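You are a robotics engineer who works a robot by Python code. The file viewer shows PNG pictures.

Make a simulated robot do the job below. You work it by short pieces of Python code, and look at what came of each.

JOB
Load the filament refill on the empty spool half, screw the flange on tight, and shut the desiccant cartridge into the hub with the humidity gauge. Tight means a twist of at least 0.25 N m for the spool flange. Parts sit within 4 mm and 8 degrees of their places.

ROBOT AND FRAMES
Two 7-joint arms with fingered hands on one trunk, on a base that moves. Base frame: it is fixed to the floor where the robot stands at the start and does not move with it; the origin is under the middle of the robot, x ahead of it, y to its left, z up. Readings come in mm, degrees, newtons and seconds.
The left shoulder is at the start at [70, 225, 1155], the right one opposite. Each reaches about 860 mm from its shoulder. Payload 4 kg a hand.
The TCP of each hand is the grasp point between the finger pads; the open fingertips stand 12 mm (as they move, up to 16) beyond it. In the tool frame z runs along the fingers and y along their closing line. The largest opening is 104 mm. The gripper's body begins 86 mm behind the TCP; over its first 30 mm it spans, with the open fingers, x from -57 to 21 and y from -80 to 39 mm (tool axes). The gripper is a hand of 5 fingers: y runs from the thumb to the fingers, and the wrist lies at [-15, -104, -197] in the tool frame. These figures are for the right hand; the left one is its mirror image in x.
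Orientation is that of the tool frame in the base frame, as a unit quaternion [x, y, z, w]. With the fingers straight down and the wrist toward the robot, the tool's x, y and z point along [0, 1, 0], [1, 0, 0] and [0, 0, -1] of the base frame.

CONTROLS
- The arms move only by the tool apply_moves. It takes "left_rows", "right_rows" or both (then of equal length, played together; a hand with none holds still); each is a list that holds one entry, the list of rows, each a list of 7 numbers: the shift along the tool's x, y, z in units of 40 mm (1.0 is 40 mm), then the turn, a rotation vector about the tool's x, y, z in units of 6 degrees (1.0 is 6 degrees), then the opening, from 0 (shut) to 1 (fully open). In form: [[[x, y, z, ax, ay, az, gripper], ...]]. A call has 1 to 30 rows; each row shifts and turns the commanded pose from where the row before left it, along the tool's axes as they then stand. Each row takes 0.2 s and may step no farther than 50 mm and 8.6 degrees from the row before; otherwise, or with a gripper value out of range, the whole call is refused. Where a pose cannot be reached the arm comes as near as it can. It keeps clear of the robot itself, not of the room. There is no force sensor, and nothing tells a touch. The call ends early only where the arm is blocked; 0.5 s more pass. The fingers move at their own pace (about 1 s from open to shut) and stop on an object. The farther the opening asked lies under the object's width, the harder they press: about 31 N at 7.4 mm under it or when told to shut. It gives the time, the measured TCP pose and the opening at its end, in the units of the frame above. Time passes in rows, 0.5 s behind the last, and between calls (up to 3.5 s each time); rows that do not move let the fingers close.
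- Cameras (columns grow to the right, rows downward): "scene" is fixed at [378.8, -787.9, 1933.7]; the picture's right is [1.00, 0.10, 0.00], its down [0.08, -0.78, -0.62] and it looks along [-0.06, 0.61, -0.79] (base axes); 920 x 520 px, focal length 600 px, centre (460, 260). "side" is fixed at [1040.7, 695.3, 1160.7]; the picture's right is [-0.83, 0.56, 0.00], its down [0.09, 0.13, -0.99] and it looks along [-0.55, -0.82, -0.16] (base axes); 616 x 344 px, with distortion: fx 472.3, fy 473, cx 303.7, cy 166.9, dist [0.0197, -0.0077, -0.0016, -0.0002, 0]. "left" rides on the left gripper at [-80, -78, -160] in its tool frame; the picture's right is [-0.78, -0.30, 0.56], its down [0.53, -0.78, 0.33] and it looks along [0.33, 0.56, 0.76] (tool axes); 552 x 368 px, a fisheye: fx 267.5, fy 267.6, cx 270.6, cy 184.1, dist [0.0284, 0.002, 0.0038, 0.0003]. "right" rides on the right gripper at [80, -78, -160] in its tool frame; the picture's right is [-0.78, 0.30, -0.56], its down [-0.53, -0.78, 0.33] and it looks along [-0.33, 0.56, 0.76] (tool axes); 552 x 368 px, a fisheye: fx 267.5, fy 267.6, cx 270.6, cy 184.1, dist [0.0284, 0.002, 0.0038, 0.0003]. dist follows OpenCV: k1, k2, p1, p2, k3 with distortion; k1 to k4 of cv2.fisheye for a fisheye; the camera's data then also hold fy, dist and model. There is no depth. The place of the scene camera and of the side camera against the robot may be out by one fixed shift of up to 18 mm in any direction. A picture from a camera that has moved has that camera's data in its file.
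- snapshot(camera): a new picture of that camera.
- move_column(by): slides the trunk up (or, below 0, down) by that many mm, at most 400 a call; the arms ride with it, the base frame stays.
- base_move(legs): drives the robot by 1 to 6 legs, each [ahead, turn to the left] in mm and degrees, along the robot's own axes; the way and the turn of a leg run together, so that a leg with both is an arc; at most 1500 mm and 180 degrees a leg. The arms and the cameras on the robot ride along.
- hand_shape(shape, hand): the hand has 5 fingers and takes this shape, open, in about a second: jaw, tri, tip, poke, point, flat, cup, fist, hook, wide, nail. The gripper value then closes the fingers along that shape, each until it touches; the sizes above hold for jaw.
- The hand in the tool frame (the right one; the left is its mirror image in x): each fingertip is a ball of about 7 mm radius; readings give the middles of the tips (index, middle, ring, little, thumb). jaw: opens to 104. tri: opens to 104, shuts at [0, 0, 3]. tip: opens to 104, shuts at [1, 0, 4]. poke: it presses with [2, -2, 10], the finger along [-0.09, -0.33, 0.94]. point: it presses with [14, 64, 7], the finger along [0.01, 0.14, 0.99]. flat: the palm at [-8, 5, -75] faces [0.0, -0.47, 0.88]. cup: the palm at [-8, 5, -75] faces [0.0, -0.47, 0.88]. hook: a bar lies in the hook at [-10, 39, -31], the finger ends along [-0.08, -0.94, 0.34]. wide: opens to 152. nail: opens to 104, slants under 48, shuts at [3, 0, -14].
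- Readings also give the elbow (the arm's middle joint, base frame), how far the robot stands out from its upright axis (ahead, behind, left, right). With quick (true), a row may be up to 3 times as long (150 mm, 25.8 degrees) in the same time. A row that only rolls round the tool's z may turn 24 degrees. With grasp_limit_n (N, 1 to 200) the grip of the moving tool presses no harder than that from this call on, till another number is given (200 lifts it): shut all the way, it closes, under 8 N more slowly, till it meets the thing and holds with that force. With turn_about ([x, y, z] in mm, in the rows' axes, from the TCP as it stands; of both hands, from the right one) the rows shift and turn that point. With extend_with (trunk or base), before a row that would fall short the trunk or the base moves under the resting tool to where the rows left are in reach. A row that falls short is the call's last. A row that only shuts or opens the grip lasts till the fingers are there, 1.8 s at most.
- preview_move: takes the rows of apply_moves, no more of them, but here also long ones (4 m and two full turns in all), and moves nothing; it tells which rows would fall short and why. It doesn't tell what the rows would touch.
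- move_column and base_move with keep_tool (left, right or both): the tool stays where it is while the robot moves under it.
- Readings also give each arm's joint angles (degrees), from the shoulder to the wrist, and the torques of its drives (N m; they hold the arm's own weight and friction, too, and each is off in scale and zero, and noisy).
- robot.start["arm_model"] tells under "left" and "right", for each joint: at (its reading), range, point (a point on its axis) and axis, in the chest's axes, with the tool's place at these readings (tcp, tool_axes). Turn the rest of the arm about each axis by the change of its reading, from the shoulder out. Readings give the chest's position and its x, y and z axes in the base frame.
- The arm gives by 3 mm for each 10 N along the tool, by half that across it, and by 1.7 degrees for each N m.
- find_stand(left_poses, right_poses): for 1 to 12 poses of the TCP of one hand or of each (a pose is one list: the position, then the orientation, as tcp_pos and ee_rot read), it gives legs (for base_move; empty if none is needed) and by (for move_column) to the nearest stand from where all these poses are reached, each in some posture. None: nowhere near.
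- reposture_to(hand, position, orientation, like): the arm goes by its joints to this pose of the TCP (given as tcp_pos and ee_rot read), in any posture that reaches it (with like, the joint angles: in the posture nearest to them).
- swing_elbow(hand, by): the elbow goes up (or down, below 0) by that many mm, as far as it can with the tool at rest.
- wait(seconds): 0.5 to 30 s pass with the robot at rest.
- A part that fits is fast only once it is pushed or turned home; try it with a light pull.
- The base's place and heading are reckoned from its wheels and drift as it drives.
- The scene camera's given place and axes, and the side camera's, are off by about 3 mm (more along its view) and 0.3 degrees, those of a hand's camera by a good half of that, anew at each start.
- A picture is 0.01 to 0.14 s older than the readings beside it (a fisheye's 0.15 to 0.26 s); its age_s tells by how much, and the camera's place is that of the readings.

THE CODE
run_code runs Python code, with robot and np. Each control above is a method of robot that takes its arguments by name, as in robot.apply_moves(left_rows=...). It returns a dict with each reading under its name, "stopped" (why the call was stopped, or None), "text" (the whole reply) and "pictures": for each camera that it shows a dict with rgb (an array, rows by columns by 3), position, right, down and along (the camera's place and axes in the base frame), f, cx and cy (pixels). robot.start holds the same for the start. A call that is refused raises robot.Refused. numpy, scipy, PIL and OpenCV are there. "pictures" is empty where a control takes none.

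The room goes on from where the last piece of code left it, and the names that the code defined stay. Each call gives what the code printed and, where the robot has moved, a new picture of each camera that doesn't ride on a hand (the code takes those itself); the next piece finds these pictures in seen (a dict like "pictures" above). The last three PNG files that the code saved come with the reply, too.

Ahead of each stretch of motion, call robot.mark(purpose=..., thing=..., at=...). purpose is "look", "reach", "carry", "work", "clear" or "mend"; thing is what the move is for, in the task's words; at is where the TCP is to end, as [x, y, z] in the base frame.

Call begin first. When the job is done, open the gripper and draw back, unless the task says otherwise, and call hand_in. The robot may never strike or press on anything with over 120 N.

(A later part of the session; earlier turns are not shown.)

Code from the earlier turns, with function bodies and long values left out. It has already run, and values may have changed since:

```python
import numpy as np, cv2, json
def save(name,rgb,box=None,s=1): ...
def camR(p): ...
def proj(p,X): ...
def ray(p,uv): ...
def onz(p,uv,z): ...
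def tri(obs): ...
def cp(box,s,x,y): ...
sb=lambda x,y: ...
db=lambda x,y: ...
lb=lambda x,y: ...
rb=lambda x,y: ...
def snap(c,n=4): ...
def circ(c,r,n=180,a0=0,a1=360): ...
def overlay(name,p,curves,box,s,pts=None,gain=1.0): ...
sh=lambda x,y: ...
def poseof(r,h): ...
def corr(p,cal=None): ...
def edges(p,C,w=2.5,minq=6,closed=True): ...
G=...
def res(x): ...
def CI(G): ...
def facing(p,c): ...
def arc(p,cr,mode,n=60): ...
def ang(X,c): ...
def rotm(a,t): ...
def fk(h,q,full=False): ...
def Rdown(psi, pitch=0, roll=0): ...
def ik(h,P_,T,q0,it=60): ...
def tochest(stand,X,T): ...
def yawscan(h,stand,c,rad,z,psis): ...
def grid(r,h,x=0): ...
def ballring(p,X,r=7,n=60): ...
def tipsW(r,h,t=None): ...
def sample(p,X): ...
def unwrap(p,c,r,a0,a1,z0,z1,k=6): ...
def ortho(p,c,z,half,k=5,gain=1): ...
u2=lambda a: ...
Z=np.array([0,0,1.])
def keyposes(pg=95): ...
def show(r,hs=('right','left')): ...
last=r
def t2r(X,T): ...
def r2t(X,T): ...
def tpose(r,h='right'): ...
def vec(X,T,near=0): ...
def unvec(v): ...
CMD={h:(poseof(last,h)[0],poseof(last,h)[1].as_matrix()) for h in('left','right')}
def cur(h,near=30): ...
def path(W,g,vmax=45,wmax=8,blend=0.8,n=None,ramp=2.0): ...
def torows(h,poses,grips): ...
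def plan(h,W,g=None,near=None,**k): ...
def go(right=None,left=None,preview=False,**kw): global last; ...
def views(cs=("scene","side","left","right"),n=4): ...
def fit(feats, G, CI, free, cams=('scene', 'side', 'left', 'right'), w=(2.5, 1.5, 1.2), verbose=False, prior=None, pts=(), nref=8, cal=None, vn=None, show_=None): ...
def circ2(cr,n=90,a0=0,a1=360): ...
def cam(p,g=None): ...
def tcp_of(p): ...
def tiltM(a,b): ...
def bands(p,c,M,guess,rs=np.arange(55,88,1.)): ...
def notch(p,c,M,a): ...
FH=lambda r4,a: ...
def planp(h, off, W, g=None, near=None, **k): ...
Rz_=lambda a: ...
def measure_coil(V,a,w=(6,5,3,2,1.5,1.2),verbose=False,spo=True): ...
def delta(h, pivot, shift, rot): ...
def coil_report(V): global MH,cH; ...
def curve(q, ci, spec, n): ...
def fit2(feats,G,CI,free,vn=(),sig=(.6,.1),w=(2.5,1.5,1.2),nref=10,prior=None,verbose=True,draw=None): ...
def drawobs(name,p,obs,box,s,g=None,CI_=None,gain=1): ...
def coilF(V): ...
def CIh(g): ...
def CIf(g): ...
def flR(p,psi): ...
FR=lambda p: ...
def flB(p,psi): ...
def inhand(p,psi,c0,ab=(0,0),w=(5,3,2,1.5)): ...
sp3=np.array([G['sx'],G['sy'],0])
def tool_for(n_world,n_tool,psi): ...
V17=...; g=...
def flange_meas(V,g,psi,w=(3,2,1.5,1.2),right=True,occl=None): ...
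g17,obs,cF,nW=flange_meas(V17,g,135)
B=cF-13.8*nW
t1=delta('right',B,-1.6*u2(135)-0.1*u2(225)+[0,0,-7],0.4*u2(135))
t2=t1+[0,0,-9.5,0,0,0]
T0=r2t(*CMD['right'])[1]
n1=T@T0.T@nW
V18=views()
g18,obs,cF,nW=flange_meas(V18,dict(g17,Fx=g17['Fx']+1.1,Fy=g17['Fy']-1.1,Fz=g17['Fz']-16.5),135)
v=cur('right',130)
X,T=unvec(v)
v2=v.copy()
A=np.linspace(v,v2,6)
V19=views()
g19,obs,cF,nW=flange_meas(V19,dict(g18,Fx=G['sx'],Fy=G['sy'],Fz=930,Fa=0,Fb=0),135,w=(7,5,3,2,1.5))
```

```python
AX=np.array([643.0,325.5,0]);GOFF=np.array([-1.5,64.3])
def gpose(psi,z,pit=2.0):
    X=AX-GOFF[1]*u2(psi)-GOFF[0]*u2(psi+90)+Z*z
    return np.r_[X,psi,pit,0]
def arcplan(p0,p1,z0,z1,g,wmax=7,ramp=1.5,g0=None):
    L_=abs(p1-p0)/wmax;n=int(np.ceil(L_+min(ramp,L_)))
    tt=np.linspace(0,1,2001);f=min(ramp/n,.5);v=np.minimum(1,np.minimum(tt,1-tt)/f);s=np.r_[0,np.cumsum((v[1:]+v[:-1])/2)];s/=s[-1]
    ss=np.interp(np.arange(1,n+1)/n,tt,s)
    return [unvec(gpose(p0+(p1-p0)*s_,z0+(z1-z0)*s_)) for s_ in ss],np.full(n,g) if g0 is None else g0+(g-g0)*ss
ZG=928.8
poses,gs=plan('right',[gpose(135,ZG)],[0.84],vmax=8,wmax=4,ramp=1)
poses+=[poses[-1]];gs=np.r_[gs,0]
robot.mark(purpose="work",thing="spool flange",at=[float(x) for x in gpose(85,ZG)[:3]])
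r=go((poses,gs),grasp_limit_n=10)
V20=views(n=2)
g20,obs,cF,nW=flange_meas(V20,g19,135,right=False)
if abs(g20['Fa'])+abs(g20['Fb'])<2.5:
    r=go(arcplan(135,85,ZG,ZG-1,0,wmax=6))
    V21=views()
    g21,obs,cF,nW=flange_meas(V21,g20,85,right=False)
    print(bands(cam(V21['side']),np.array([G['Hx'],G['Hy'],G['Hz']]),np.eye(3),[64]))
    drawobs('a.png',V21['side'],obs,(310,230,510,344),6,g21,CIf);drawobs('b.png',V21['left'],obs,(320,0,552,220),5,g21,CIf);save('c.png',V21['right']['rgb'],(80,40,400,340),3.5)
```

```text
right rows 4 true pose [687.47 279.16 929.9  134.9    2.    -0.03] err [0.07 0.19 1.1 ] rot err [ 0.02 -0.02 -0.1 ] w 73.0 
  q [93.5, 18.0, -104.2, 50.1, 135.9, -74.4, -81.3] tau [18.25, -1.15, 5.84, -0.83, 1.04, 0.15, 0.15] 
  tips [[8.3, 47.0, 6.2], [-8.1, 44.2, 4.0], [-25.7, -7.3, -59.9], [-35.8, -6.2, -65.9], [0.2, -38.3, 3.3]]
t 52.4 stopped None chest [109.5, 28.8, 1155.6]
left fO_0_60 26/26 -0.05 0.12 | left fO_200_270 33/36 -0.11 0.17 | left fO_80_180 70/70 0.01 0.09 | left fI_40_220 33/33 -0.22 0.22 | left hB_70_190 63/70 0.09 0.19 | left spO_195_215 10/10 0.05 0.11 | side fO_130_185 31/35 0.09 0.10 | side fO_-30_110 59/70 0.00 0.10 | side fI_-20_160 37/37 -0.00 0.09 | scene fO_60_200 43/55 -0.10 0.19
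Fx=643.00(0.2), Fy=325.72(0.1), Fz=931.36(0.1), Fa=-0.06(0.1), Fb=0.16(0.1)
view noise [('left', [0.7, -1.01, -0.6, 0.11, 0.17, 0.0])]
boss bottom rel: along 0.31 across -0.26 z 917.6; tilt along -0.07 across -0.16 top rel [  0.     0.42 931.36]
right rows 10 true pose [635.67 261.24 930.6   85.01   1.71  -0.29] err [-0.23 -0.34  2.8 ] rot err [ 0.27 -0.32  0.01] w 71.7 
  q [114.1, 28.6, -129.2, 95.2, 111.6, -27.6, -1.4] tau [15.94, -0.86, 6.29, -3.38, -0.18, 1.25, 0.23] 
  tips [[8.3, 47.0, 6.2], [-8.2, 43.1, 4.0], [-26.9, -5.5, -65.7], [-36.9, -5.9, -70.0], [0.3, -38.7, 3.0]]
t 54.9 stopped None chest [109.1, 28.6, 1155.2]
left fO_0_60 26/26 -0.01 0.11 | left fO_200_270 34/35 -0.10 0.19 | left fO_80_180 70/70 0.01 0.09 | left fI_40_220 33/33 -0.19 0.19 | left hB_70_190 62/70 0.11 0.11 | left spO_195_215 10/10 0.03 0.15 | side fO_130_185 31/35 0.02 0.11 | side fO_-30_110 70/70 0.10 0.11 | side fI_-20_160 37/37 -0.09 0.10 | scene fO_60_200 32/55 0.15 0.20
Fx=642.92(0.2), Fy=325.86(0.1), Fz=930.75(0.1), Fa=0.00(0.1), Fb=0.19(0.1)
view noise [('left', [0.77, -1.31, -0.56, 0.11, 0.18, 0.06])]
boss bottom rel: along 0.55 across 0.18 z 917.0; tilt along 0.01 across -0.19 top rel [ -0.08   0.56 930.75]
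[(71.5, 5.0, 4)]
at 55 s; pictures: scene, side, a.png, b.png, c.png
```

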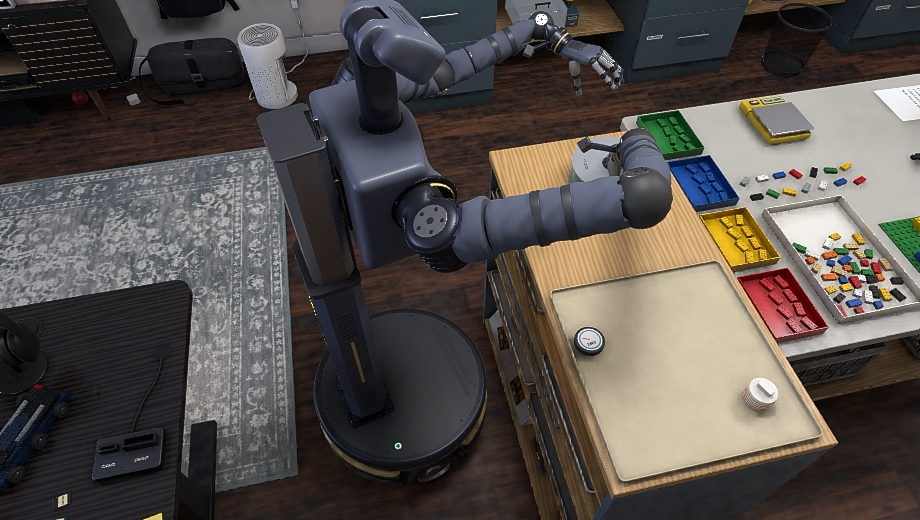

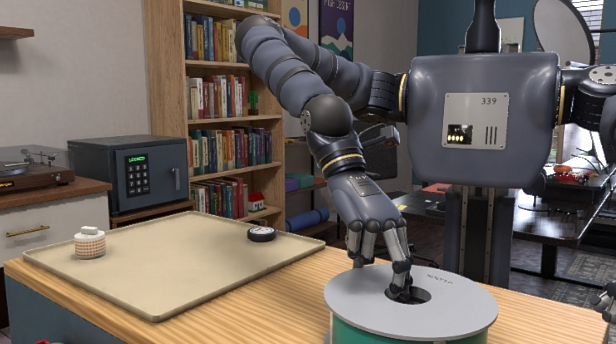

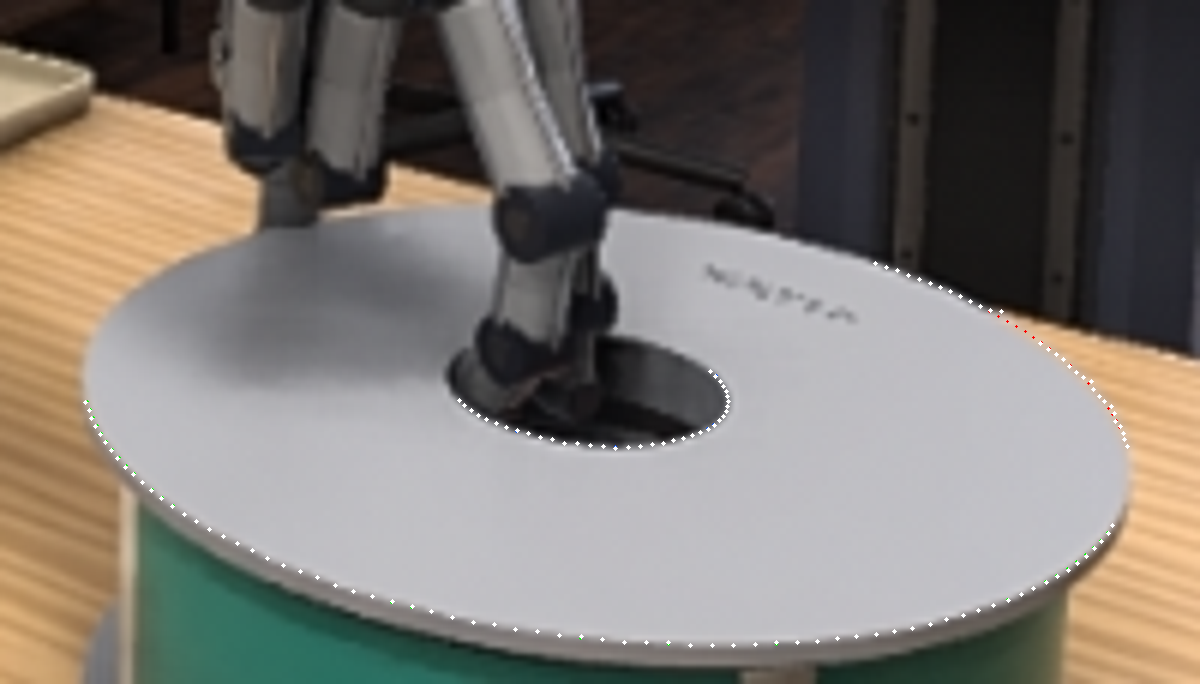

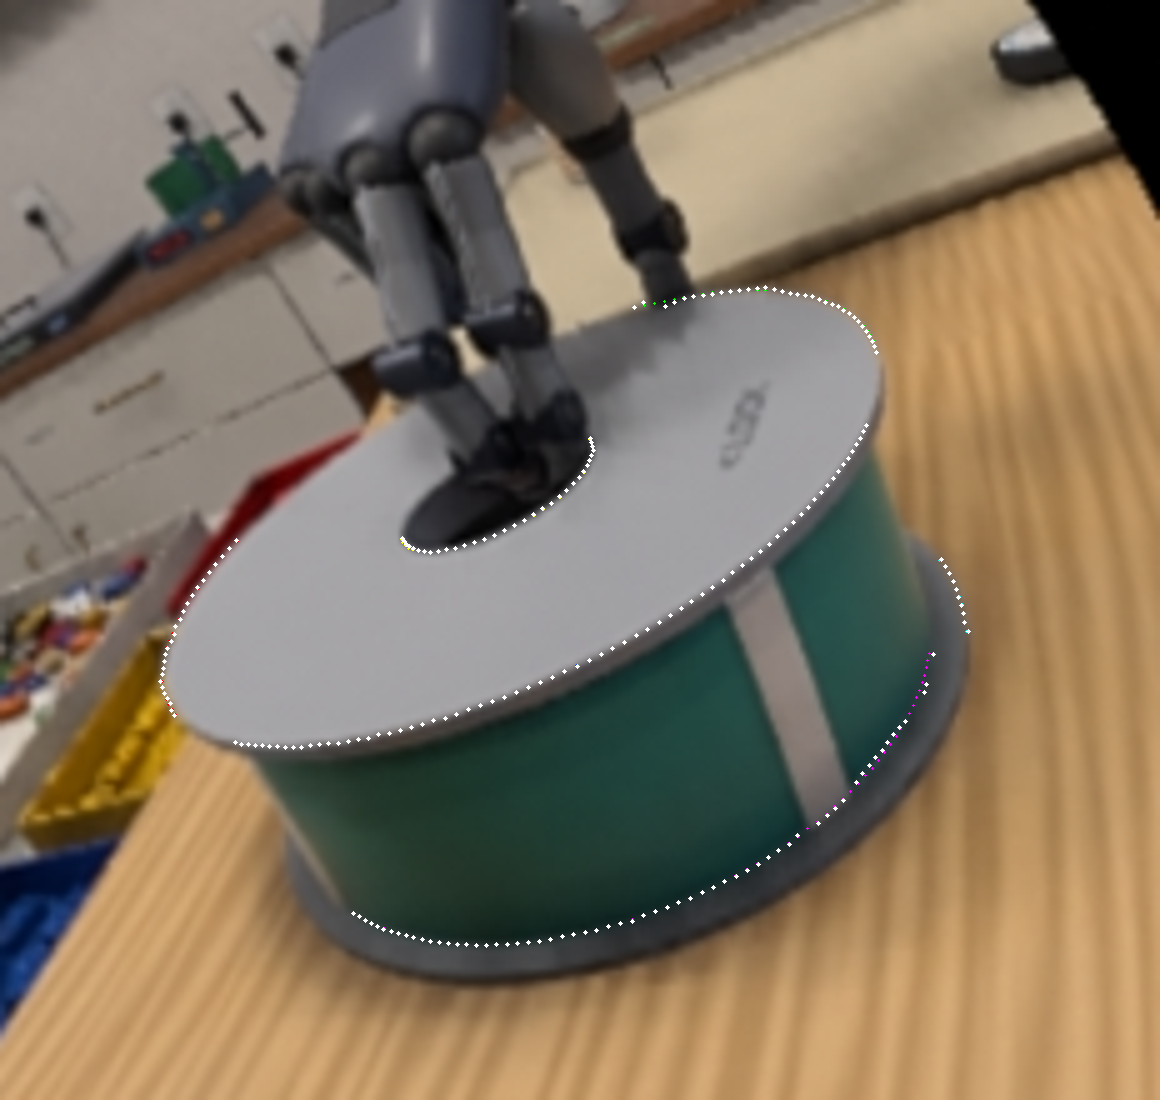

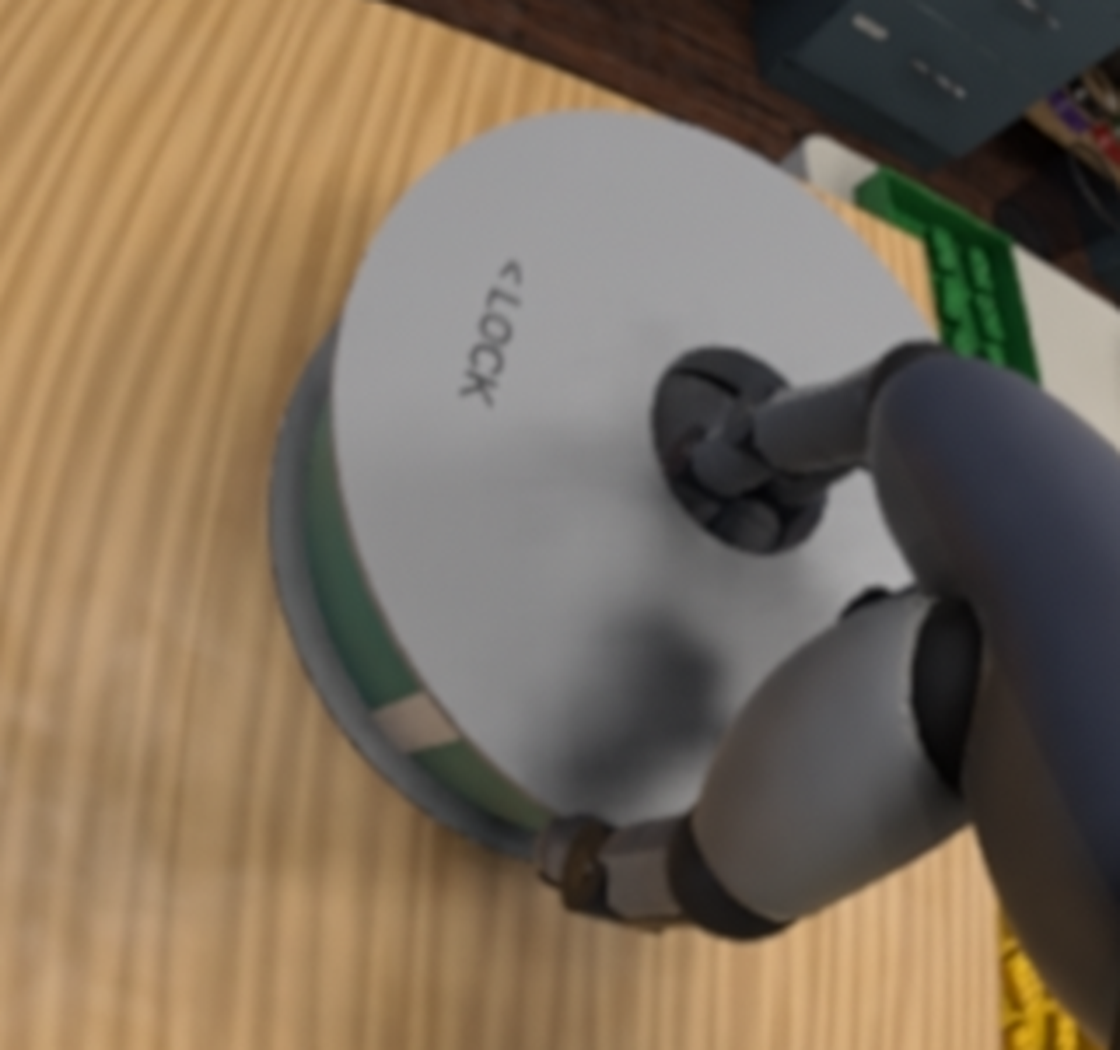

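```python
PITCH=4.2/360
for pe in(-55,-45,-35,-25):
    pl=arcplan(85,pe,ZG-1,ZG-1-(85-pe)*PITCH,0,wmax=8)
    rr=robot.preview_move(right_rows=[torows('right',*pl)[0]]);print(pe,len(pl[0]),rr['text'][:400])
    if rr['text'].startswith('every row'): break
```

```text
-55 19 every row is in reach
right fingertips at the last pose, as now bent (base frame): [[637.0, 347.0, 920.0], [621.0, 341.0, 922.0], [581.0, 368.0, 994.0], [571.0, 362.0, 998.0], [582.0, 413.0, 926.0]]
at 55 s; pictures: scene, side
```

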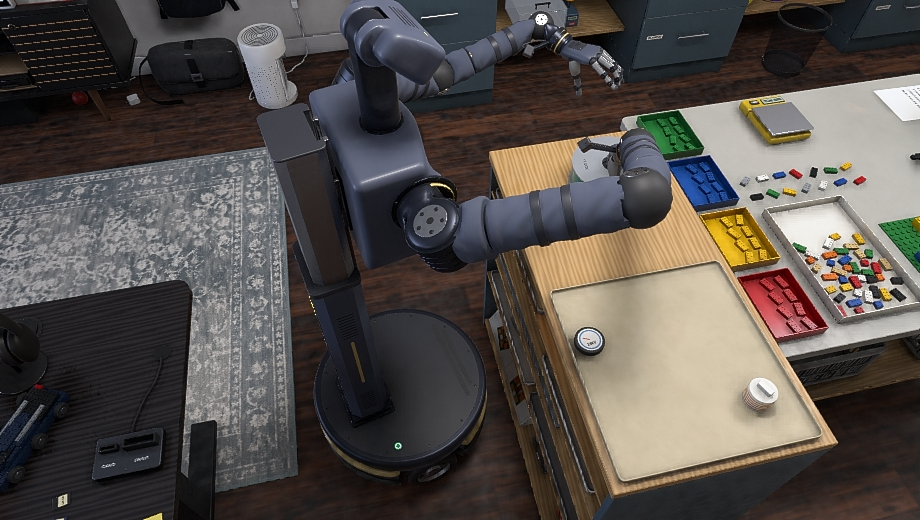

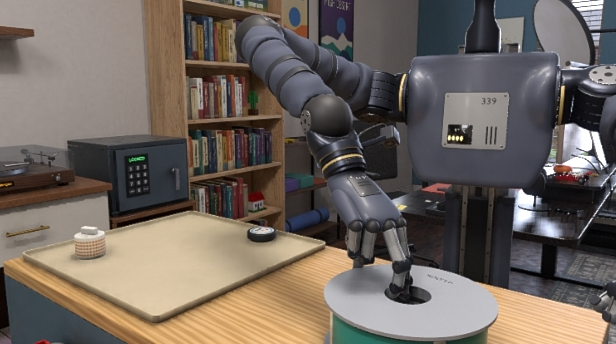

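```python
PSI=-45;ZC=ZG-1-(85-PSI)*PITCH
robot.mark(purpose="work",thing="spool flange",at=[float(x) for x in gpose(PSI,ZC)[:3]])
r=go(arcplan(85,PSI,ZG-1,ZC,0,wmax=8))
V22=views()
def side_band(p,a,z0=880,z1=905,half=14):
    A=np.arange(a-half,a+half,.1);Zz,Aa=np.meshgrid(np.arange(z0,z1,1.),np.radians(A))
    X=np.stack([G['Hx']+91.5*np.cos(Aa),G['Hy']+91.5*np.sin(Aa),Zz],-1);v=sample(cam(p),X)[...,0].mean(1);m=v>(np.percentile(v,20)+v.max())/2
    return round(float(A[m].mean()),2),round(float(m.sum()*.1),1)
def lockang(p,g):
    A=np.arange(0,360,.5);Rr,Aa=np.meshgrid(np.arange(66,79,.7),np.radians(A))
    X=np.stack([g['Fx']+Rr*np.cos(Aa),g['Fy']+Rr*np.sin(Aa),np.full(Rr.shape,g['Fz'])],-1);return A,sample(cam(p),X).mean(-1)
def quick_meas(V,g):
    l5,d5=V['left'],V['side']
    F=[(l5,('c','fO',80,180)),(l5,('c','fO',0,60)),(l5,('c','hB',70,190)),(d5,('c','fO',-30,110)),(d5,('c','fO',250,300)),(d5,('c','fI',-20,160))]
    g,obs=fit2(F,g,CIf,['Fx','Fy','Fz'],vn=[l5],sig=(1.2,.2),w=(3,2,1.5,1.2),verbose=False)
    print('band',side_band(l5,154),side_band(d5,64,905,912))
    return g,obs
for V in(V19,V21): gq,_=quick_meas(V,dict(g21,Fa=0,Fb=0.17))
g22,obs=quick_meas(V22,dict(g21,Fz=929.3,Fa=0,Fb=0.17))
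drawobs('a.png',V22['side'],obs,(310,230,510,344),6,g22,CIf);drawobs('b.png',V22['left'],obs,(320,0,552,220),5,g22,CIf);save('c.png',V22['right']['rgb'],(80,40,400,340),3.5)
```

```text
right rows 18 true pose [597.01 372.48 927.7  -44.84   1.83  -0.22] err [-1.59  0.43  1.42] rot err [-0.27  0.04  0.16] w 71.3 
  q [92.1, -15.8, -101.8, 44.9, 74.9, -107.5, 132.2] tau [15.4, 1.1, 2.79, -0.92, -0.24, -1.29, 0.24] 
  tips [[8.2, 47.5, 4.4], [-8.5, 42.8, 3.7], [-26.9, -5.5, -65.7], [-36.9, -5.9, -70.0], [-1.0, -38.4, 3.5]]
t 58.8 stopped None chest [109.5, 29.6, 1156.6]
Fx=643.13(0.3), Fy=325.83(0.3), Fz=931.42(0.2)
view noise [('left', [0.29, -0.37, -0.04, -0.09, 0.14, 0.07])]
band (154.2, 8.3) (65.4, 8.3)
Fx=643.03(0.3), Fy=325.87(0.3), Fz=930.74(0.2)
view noise [('left', [0.91, -1.14, -0.39, 0.14, 0.16, 0.03])]
band (154.1, 8.3) (65.35, 8.2)
Fx=643.15(0.3), Fy=325.94(0.3), Fz=929.19(0.2)
view noise [('left', [0.3, -0.61, -0.52, 0.07, 0.1, 0.02])]
band (153.7, 8.3) (65.25, 8.6)
at 59 s; pictures: scene, side, a.png, b.png, c.png
```

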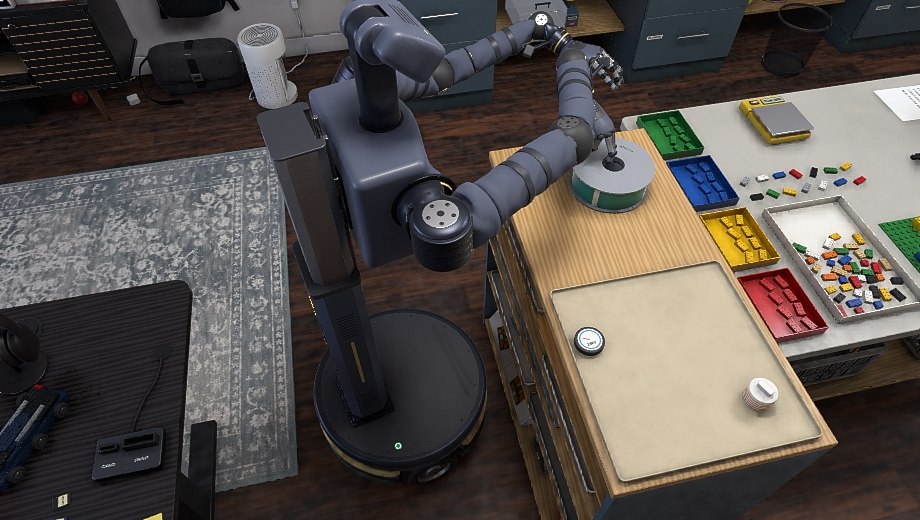

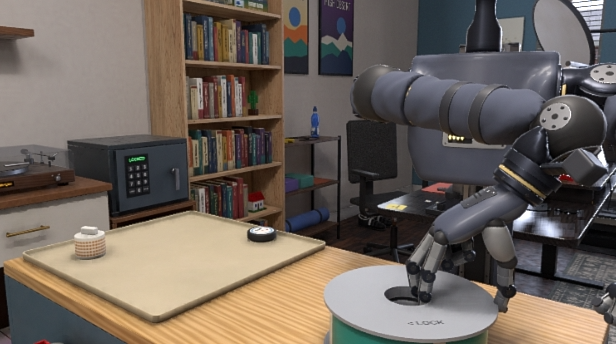

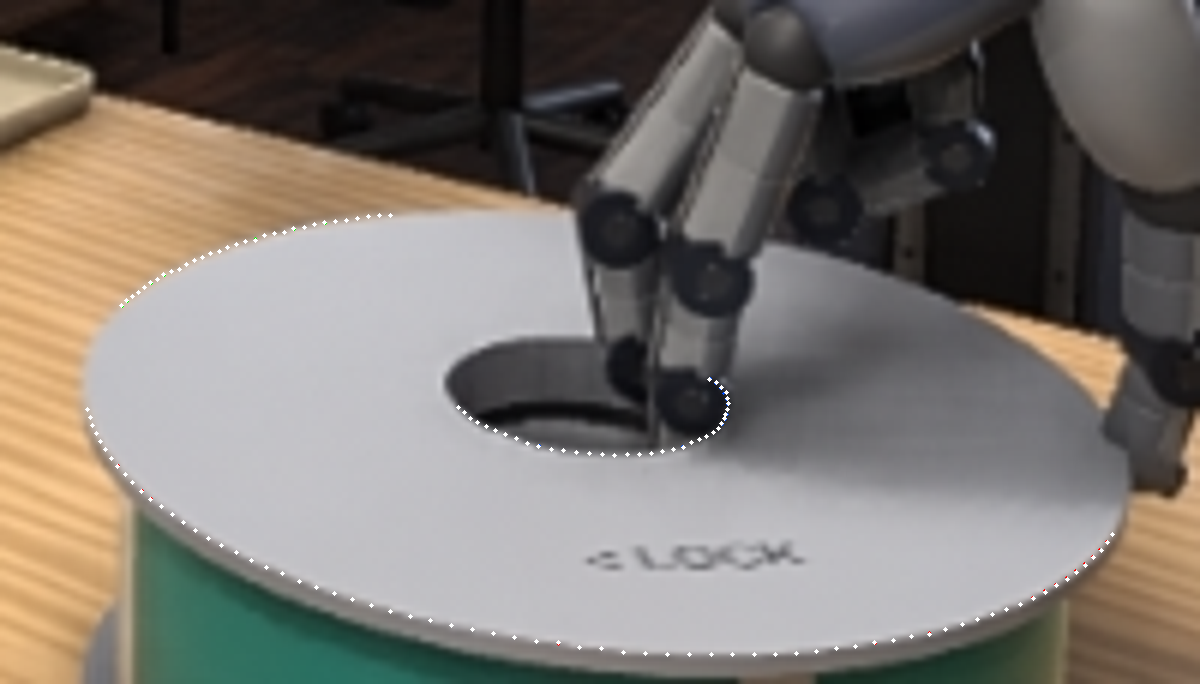

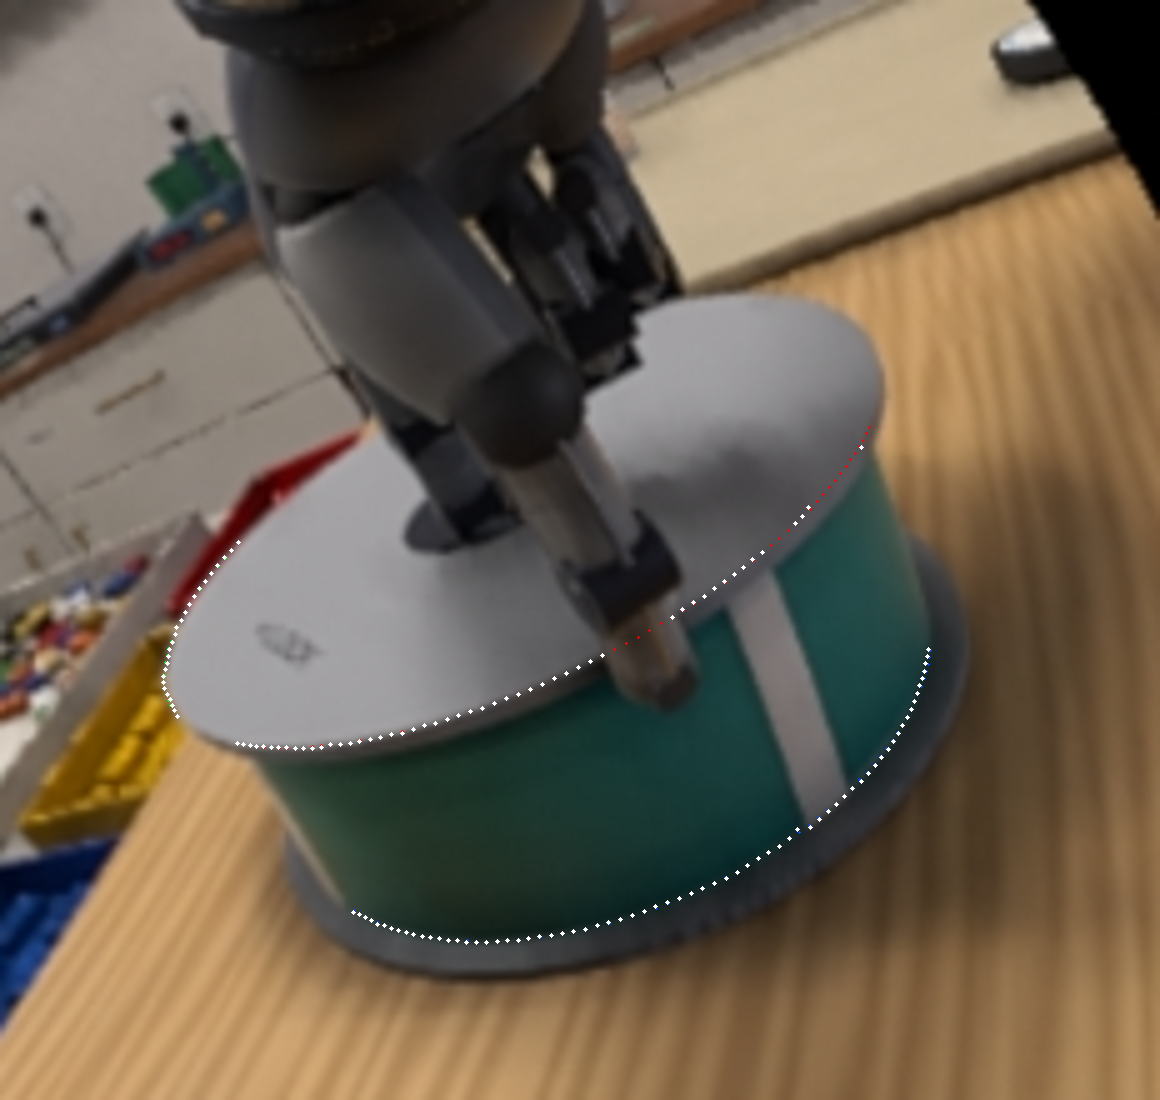

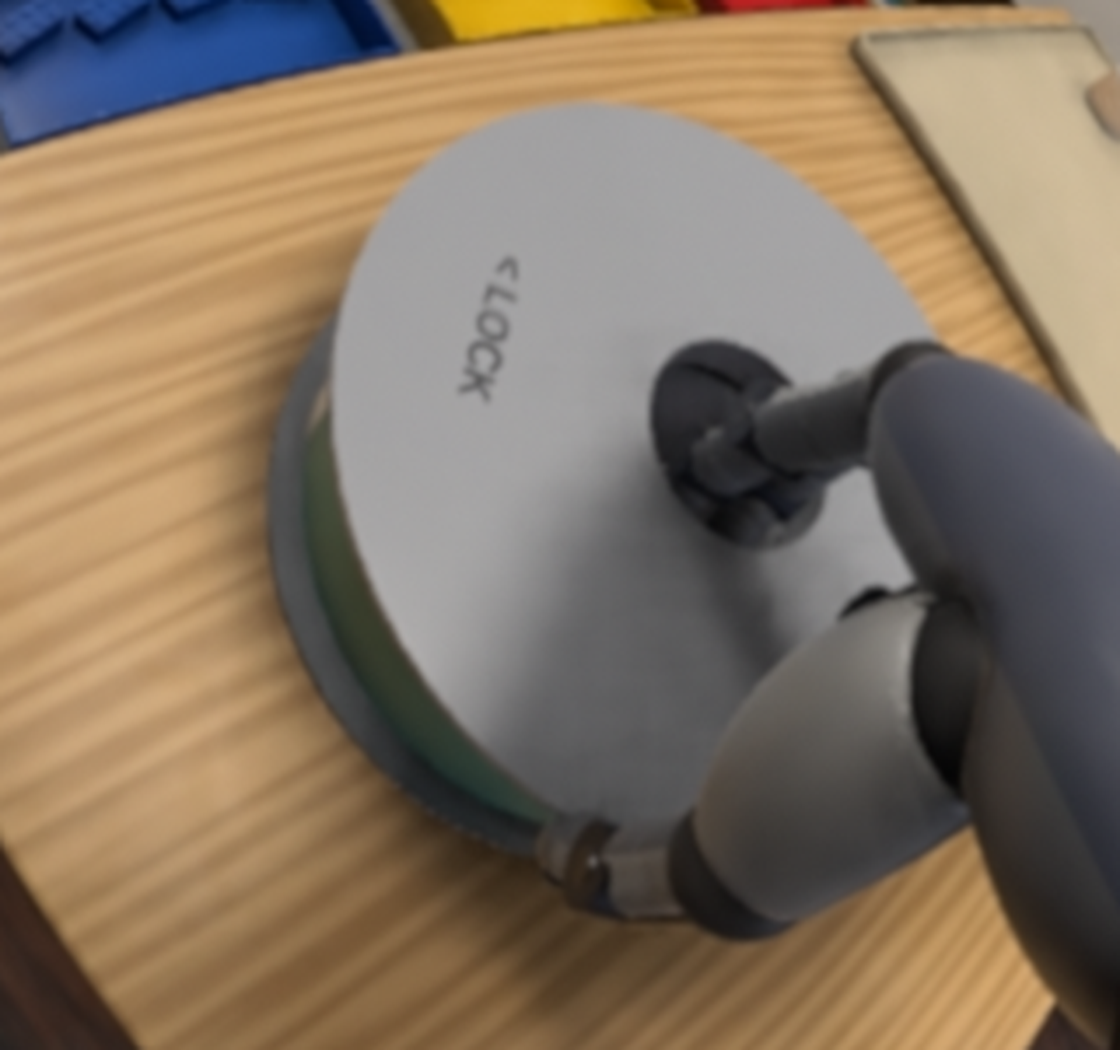

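```python
def ZT(top): return top-2.6     # commanded TCP height for a flange top
z=ZT(929.2)
robot.mark(purpose="work",thing="spool flange",at=[float(x) for x in gpose(140,z)[:3]])
p0,g0=[unvec(gpose(PSI,ZC))],[0.88]
p1,g1=arcplan(PSI,140,ZC,z,0.88,wmax=8.4)
g1[-2:]=0.84
pl=(p0+p1+[p1[-1]],np.r_[g0,g1,0]);print(len(pl[0]))
rr=robot.preview_move(right_rows=[torows('right',*pl)[0]]);print(rr['text'][:200])
if rr['text'].startswith('every row'):
    r=go(pl,grasp_limit_n=12)
    PSI=10;ZC=z-130*4.4/360
    robot.mark(purpose="work",thing="spool flange",at=[float(x) for x in gpose(PSI,ZC)[:3]])
    r=go(arcplan(140,PSI,z,ZC,0,wmax=8))
    V23=views()
    g23,obs=quick_meas(V23,dict(g22,Fz=927.6))
    drawobs('a.png',V23['side'],obs,(310,230,510,344),6,g23,CIf);drawobs('b.png',V23['left'],obs,(320,0,552,220),5,g23,CIf);save('c.png',V23['right']['rgb'],(80,40,400,340),3.5)
```

```text
26
every row is in reach
right fingertips at the last pose, as now bent (base frame): [[647.0, 310.0, 921.0], [660.0, 319.0, 922.0], [706.0, 305.0, 994.0], [714.0, 313.0, 998.0], [718.0, 262.0, 926.0]]
right rows 26 true pose [691.33 284.22 927.   140.19   1.89  -0.24] err [0.03 1.2  0.4 ] rot err [ 0.26 -0.07  0.19] w 66.8 
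  q [85.9, 14.7, -84.9, 43.0, 119.1, -85.0, -83.6] tau [18.95, 1.51, 4.92, -0.11, 0.27, -0.26, 0.07] 
  tips [[7.7, 43.5, 4.2], [-8.4, 41.2, 4.3], [-25.5, -7.0, -60.0], [-36.1, -7.0, -64.9], [-0.4, -39.6, 3.2]]
t 66.7 stopped None chest [109.8, 30.1, 1154.4]
right rows 18 true pose [579.16 314.57 924.6   10.07   1.79   0.01] err [-0.24 -1.24 -0.41] rot err [ 0.04 -0.21  0.07] w 66.5 
  q [97.0, 11.3, -103.1, 95.9, 61.5, -87.4, 107.8] tau [14.89, -1.23, 7.13, -0.01, -0.35, 0.26, 0.04] 
  tips [[8.0, 41.2, 4.2], [-8.9, 41.4, 4.4], [-24.2, -4.7, -65.2], [-36.7, -6.4, -69.8], [-0.4, -39.6, 3.2]]
t 70.8 stopped None chest [109.7, 29.3, 1153.1]
Fx=642.66(0.3), Fy=325.00(0.3), Fz=928.36(0.2)
view noise [('left', [-0.61, -0.93, -0.5, -0.13, 0.09, 0.15])]
band (153.75, 8.4) (64.1, 8.5)
at 71 s; pictures: scene, side, a.png, b.png, c.png
```

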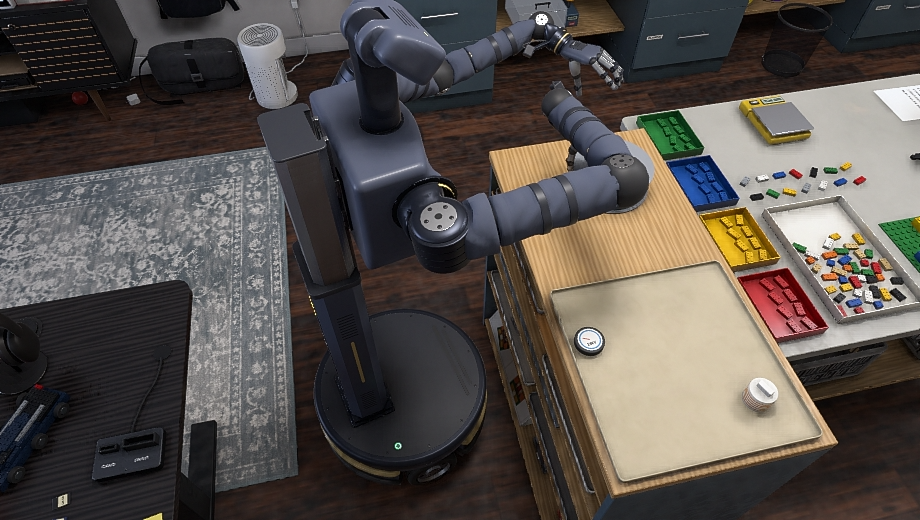

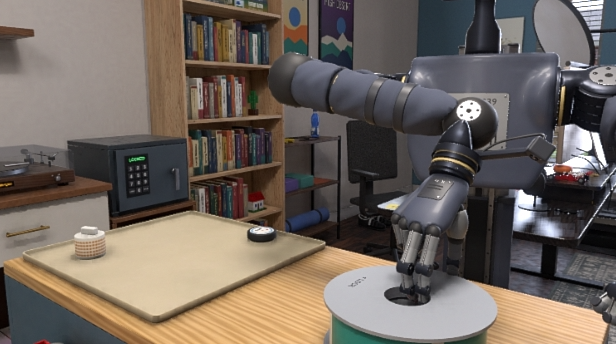

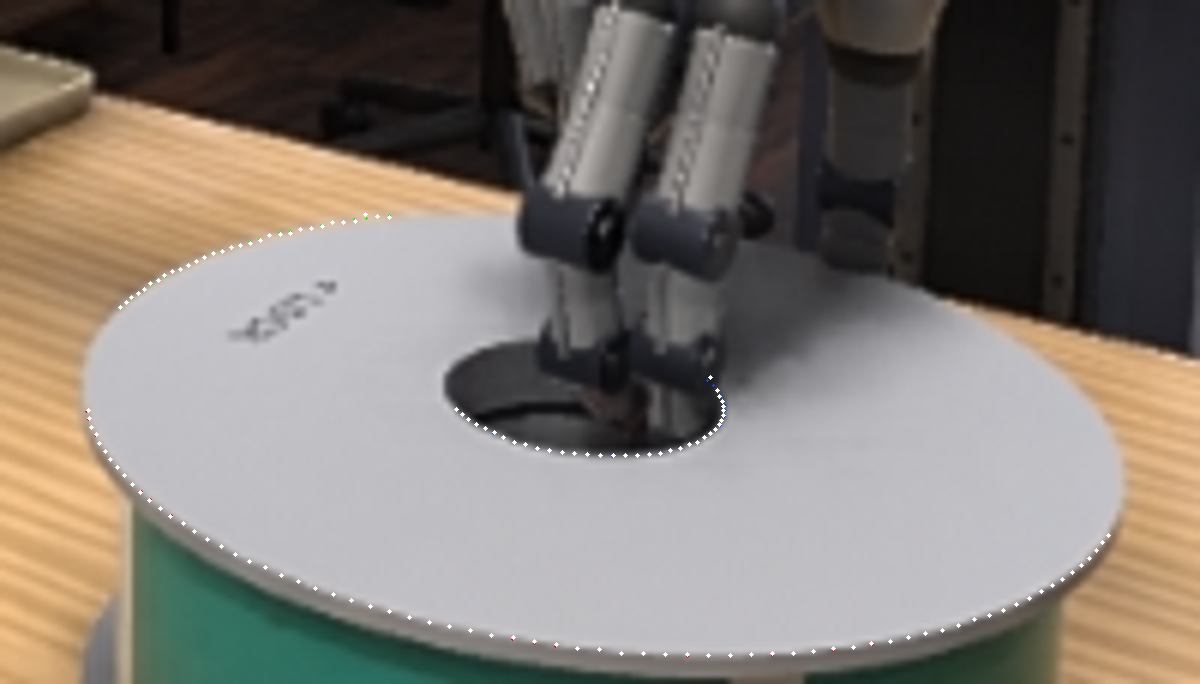

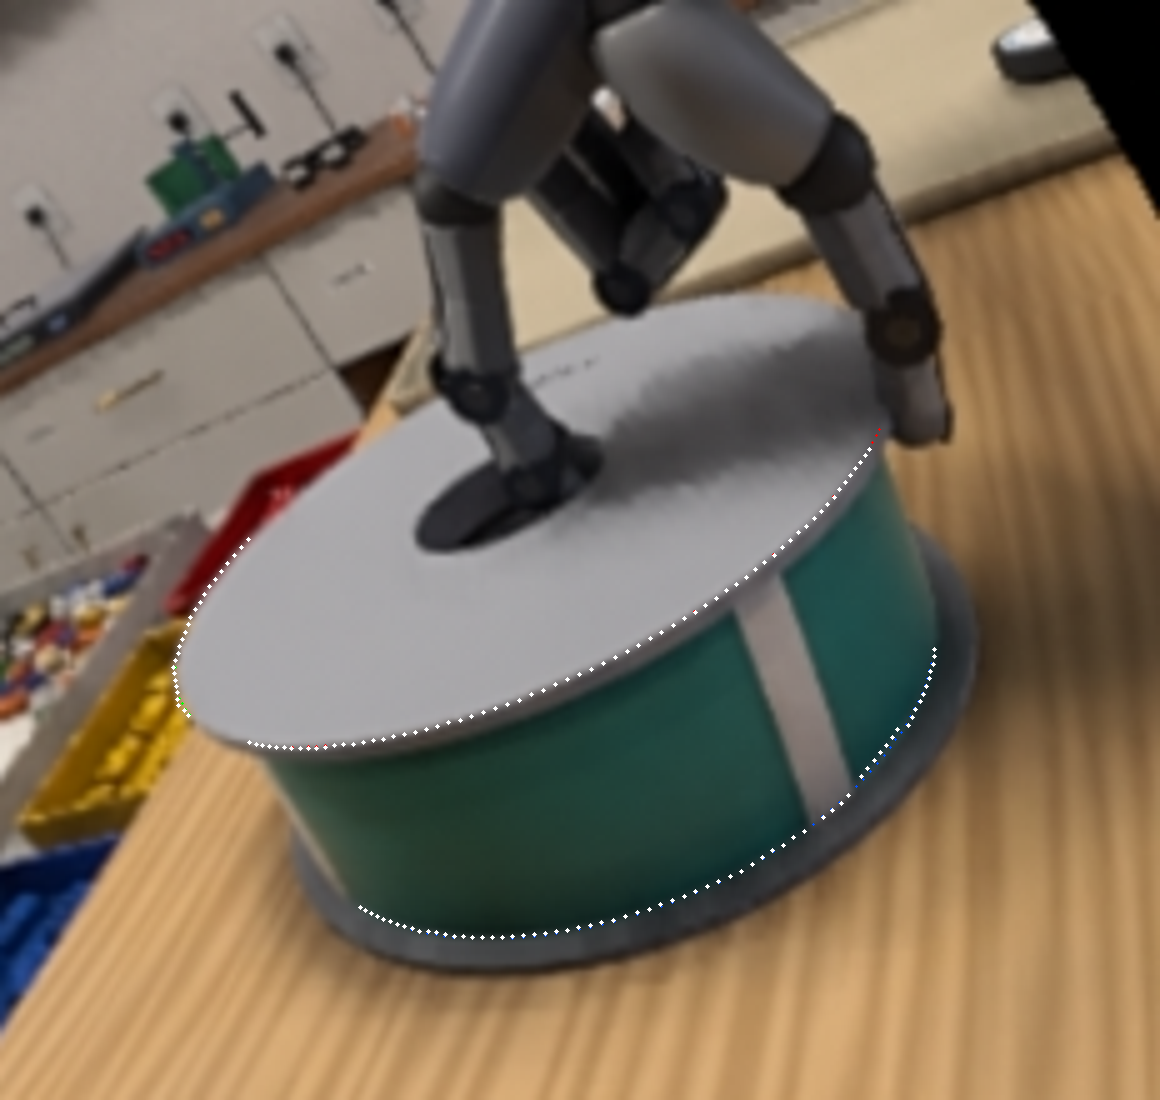

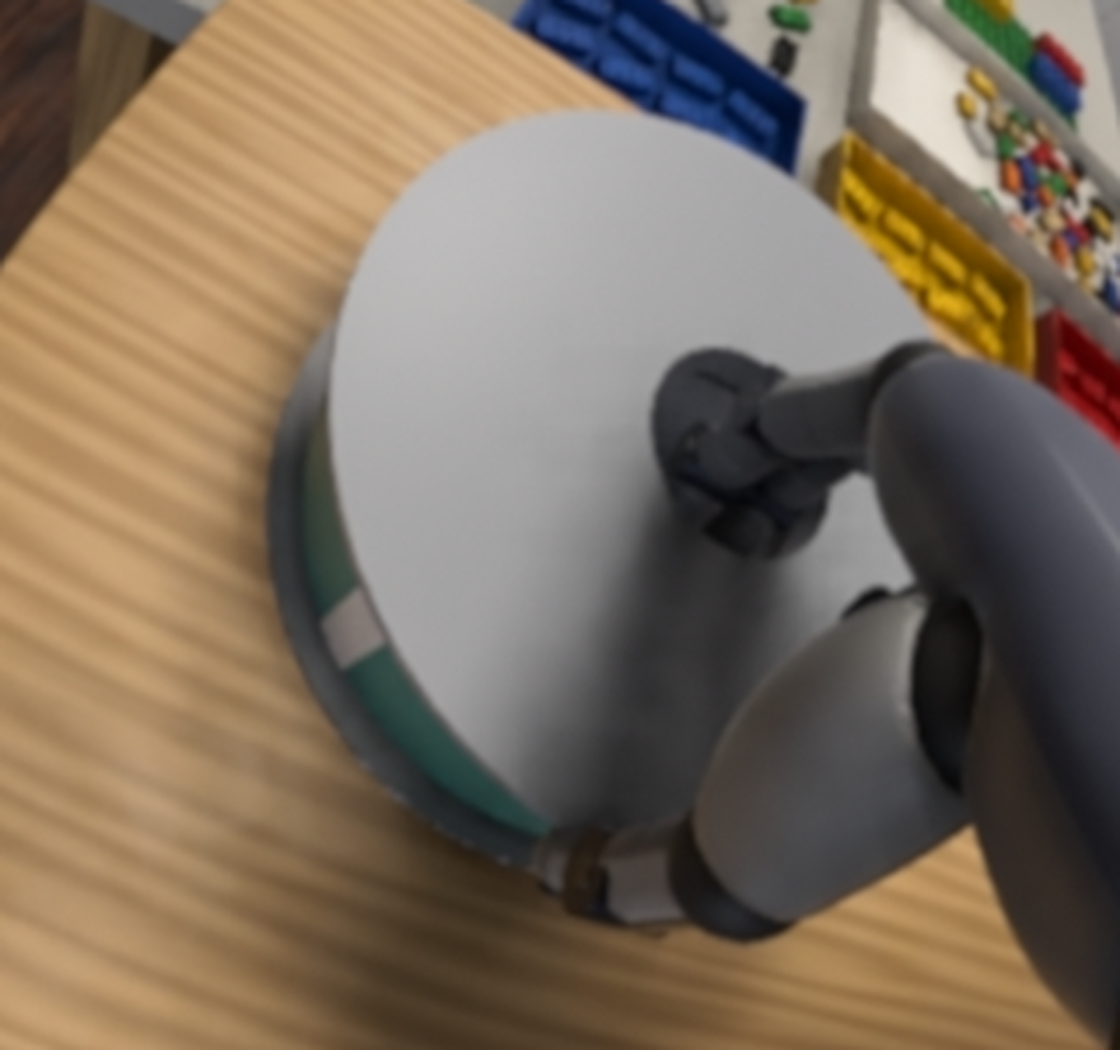

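```python
def CIs(g):
    g=dict(g);g.update(sx=g['Fx'],sy=g['Fy'],Hx=g['Fx']+g['dx'],Hy=g['Fy']+g['dy']);d=CIf(g)
    d['spU']=((g['sx'],g['sy'],g['sz']-4),100);return d
def spool_meas(V,g,show=False):
    l5,d5,s5=V['left'],V['side'],V['scene']
    F=[(l5,('c','fO',80,180)),(l5,('c','fO',0,60)),(l5,('c','fI',60,170)),(l5,('c','hB',70,190)),(l5,('c','spO',193,212)),(l5,('c','spU',75,185)),
       (d5,('c','fO',-30,110)),(d5,('c','fO',250,300)),(d5,('c','fO',130,165)),(d5,('c','fI',-20,160)),(d5,('c','spO',275,290)),(s5,('c','spU',-130,-70))]
    g,obs=fit2(F,g,CIs,['Fx','Fy','Fz','dx','dy'],vn=[l5],sig=(1.0,.15),w=(3,2,1.5,1.2),verbose=show,prior={'dx':(0.6,1),'dy':(-1,1)})
    sv=(G['Hx'],G['Hy']);G['Hx'],G['Hy']=g['Fx']+g['dx'],g['Fy']+g['dy']
    print('band',side_band(l5,154),side_band(d5,64,905,912));G['Hx'],G['Hy']=sv
    return g,obs
for V,z in((V19,931.4),(V22,929.2),(V23,927.8)):
    gq,obs=spool_meas(V,dict(g22,Fz=z,dx=.6,dy=-1,Fb=0.1),V is V23)
g23=gq
drawobs('b.png',V23['left'],obs,(320,0,552,220),5,g23,CIs);
```

```text
Fx=642.85(0.3), Fy=325.64(0.2), Fz=931.23(0.2), dx=0.31(0.3), dy=-0.67(0.3)
view noise [('left', [0.18, -0.34, -0.61, -0.11, 0.15, 0.15])]
band (154.35, 8.2) (64.9, 8.3)
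Fx=642.60(0.3), Fy=325.33(0.2), Fz=928.77(0.1), dx=-0.08(0.3), dy=-0.70(0.3)
view noise [('left', [0.35, -0.54, -1.62, 0.07, 0.16, 0.06])]
band (153.9, 8.3) (64.65, 8.6)
left fO_80_180 67/70 0.09 0.09 | left fO_0_60 26/26 0.00 0.10 | left fI_60_170 24/24 -0.01 0.11 | left hB_70_190 69/70 0.00 0.11 | left spO_193_212 9/9 0.31 0.41 | left spU_75_185 70/70 -0.13 0.17 | side fO_-30_110 70/70 0.13 0.13 | side fO_250_300 31/31 0.10 0.10 | side fO_130_165 19/20 0.22 0.22 | side fI_-20_160 35/36 0.00 0.08 | side spO_275_290 1/9 0.66 0.66 | scene spU_-130_-70 15/28 0.26 0.26
Fx=641.36(0.3), Fy=323.67(0.2), Fz=927.51(0.2), dx=0.61(0.3), dy=-0.46(0.3)
view noise [('left', [1.4, -0.3, -0.13, 0.05, 0.12, 0.13])]
band (153.25, 8.4) (64.0, 8.5)
at 71 s; pictures: b.png
```

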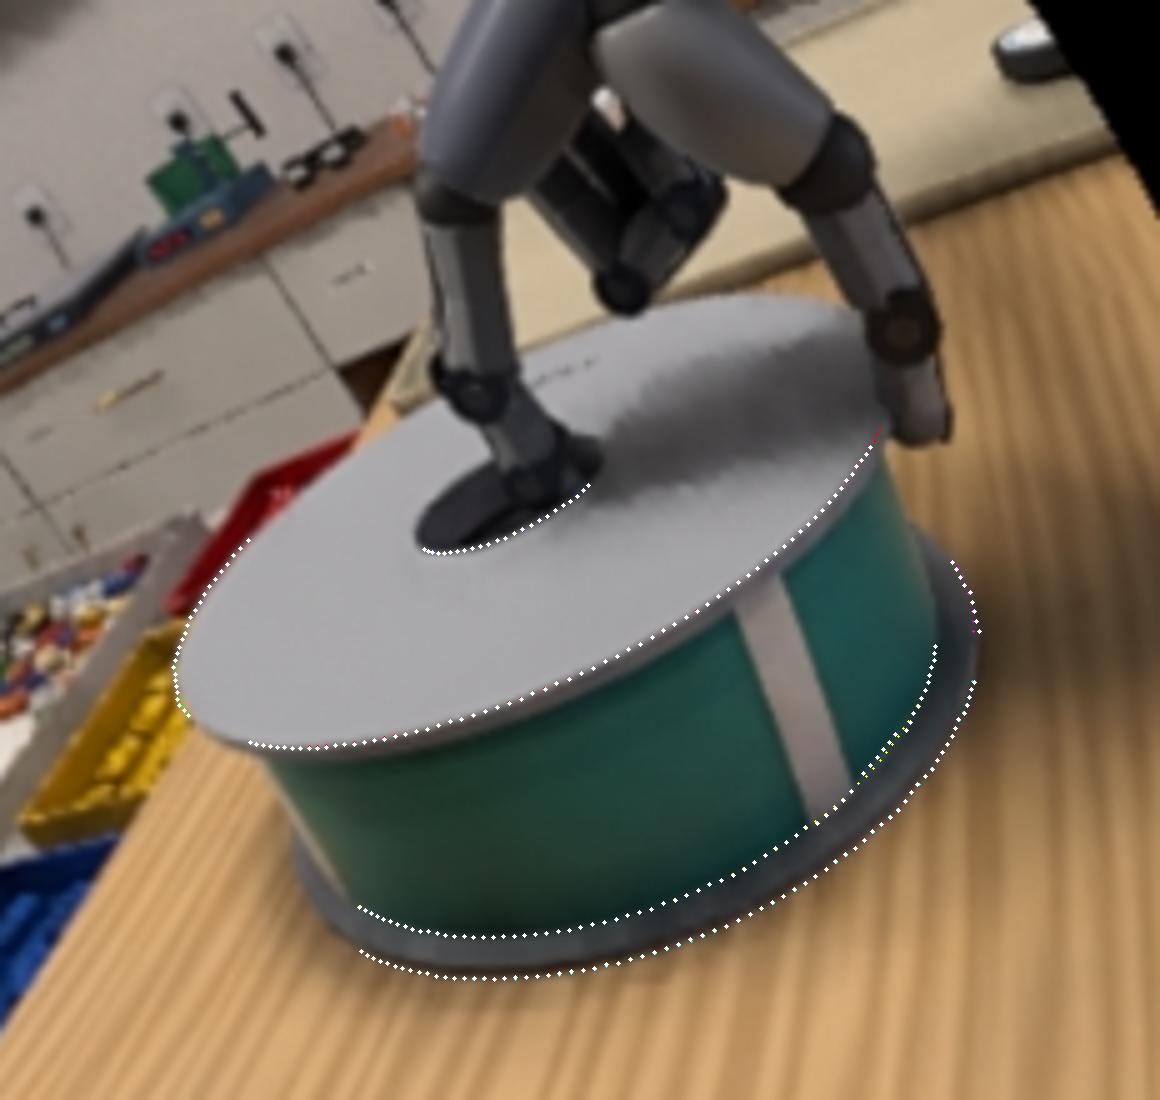

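```python
AX=np.array([642.3,324.8,0])
robot.mark(purpose="work",thing="spool flange",at=[float(x) for x in gpose(-45,ZC)[:3]])
r=go(arcplan(10,-45,ZC,ZC-0.3,0,wmax=7.5));PSI=-45;ZC-=0.3
V24=views()
g24,obs=spool_meas(V24,dict(g23,Fz=926.9))
drawobs('a.png',V24['side'],obs,(310,230,510,344),6,g24,CIs);drawobs('b.png',V24['left'],obs,(320,0,552,220),5,g24,CIs);
```

```text
right rows 9 true pose [596.49 370.38 925.3  -44.74   1.7    0.1 ] err [-1.4  -0.96  0.59] rot err [-0.14 -0.28  0.26] w 66.6 
  q [89.1, -14.6, -96.2, 46.8, 68.1, -110.0, 132.7] tau [17.9, -0.45, 4.5, 0.44, -0.5, -0.33, 0.12] 
  tips [[8.0, 41.2, 4.2], [-7.2, 41.0, 3.4], [-24.2, -4.7, -65.2], [-36.7, -6.4, -69.8], [-0.4, -39.6, 3.2]]
t 73.2 stopped None chest [110.5, 27.7, 1155.8]
Fx=639.53(0.3), Fy=324.25(0.2), Fz=926.80(0.1), dx=0.34(0.3), dy=-0.35(0.3)
view noise [('left', [1.72, -0.79, 0.06, 0.07, 0.17, 0.1])]
band (152.35, 8.2) (61.45, 11.8)
at 73 s; pictures: scene, side, a.png, b.png
```

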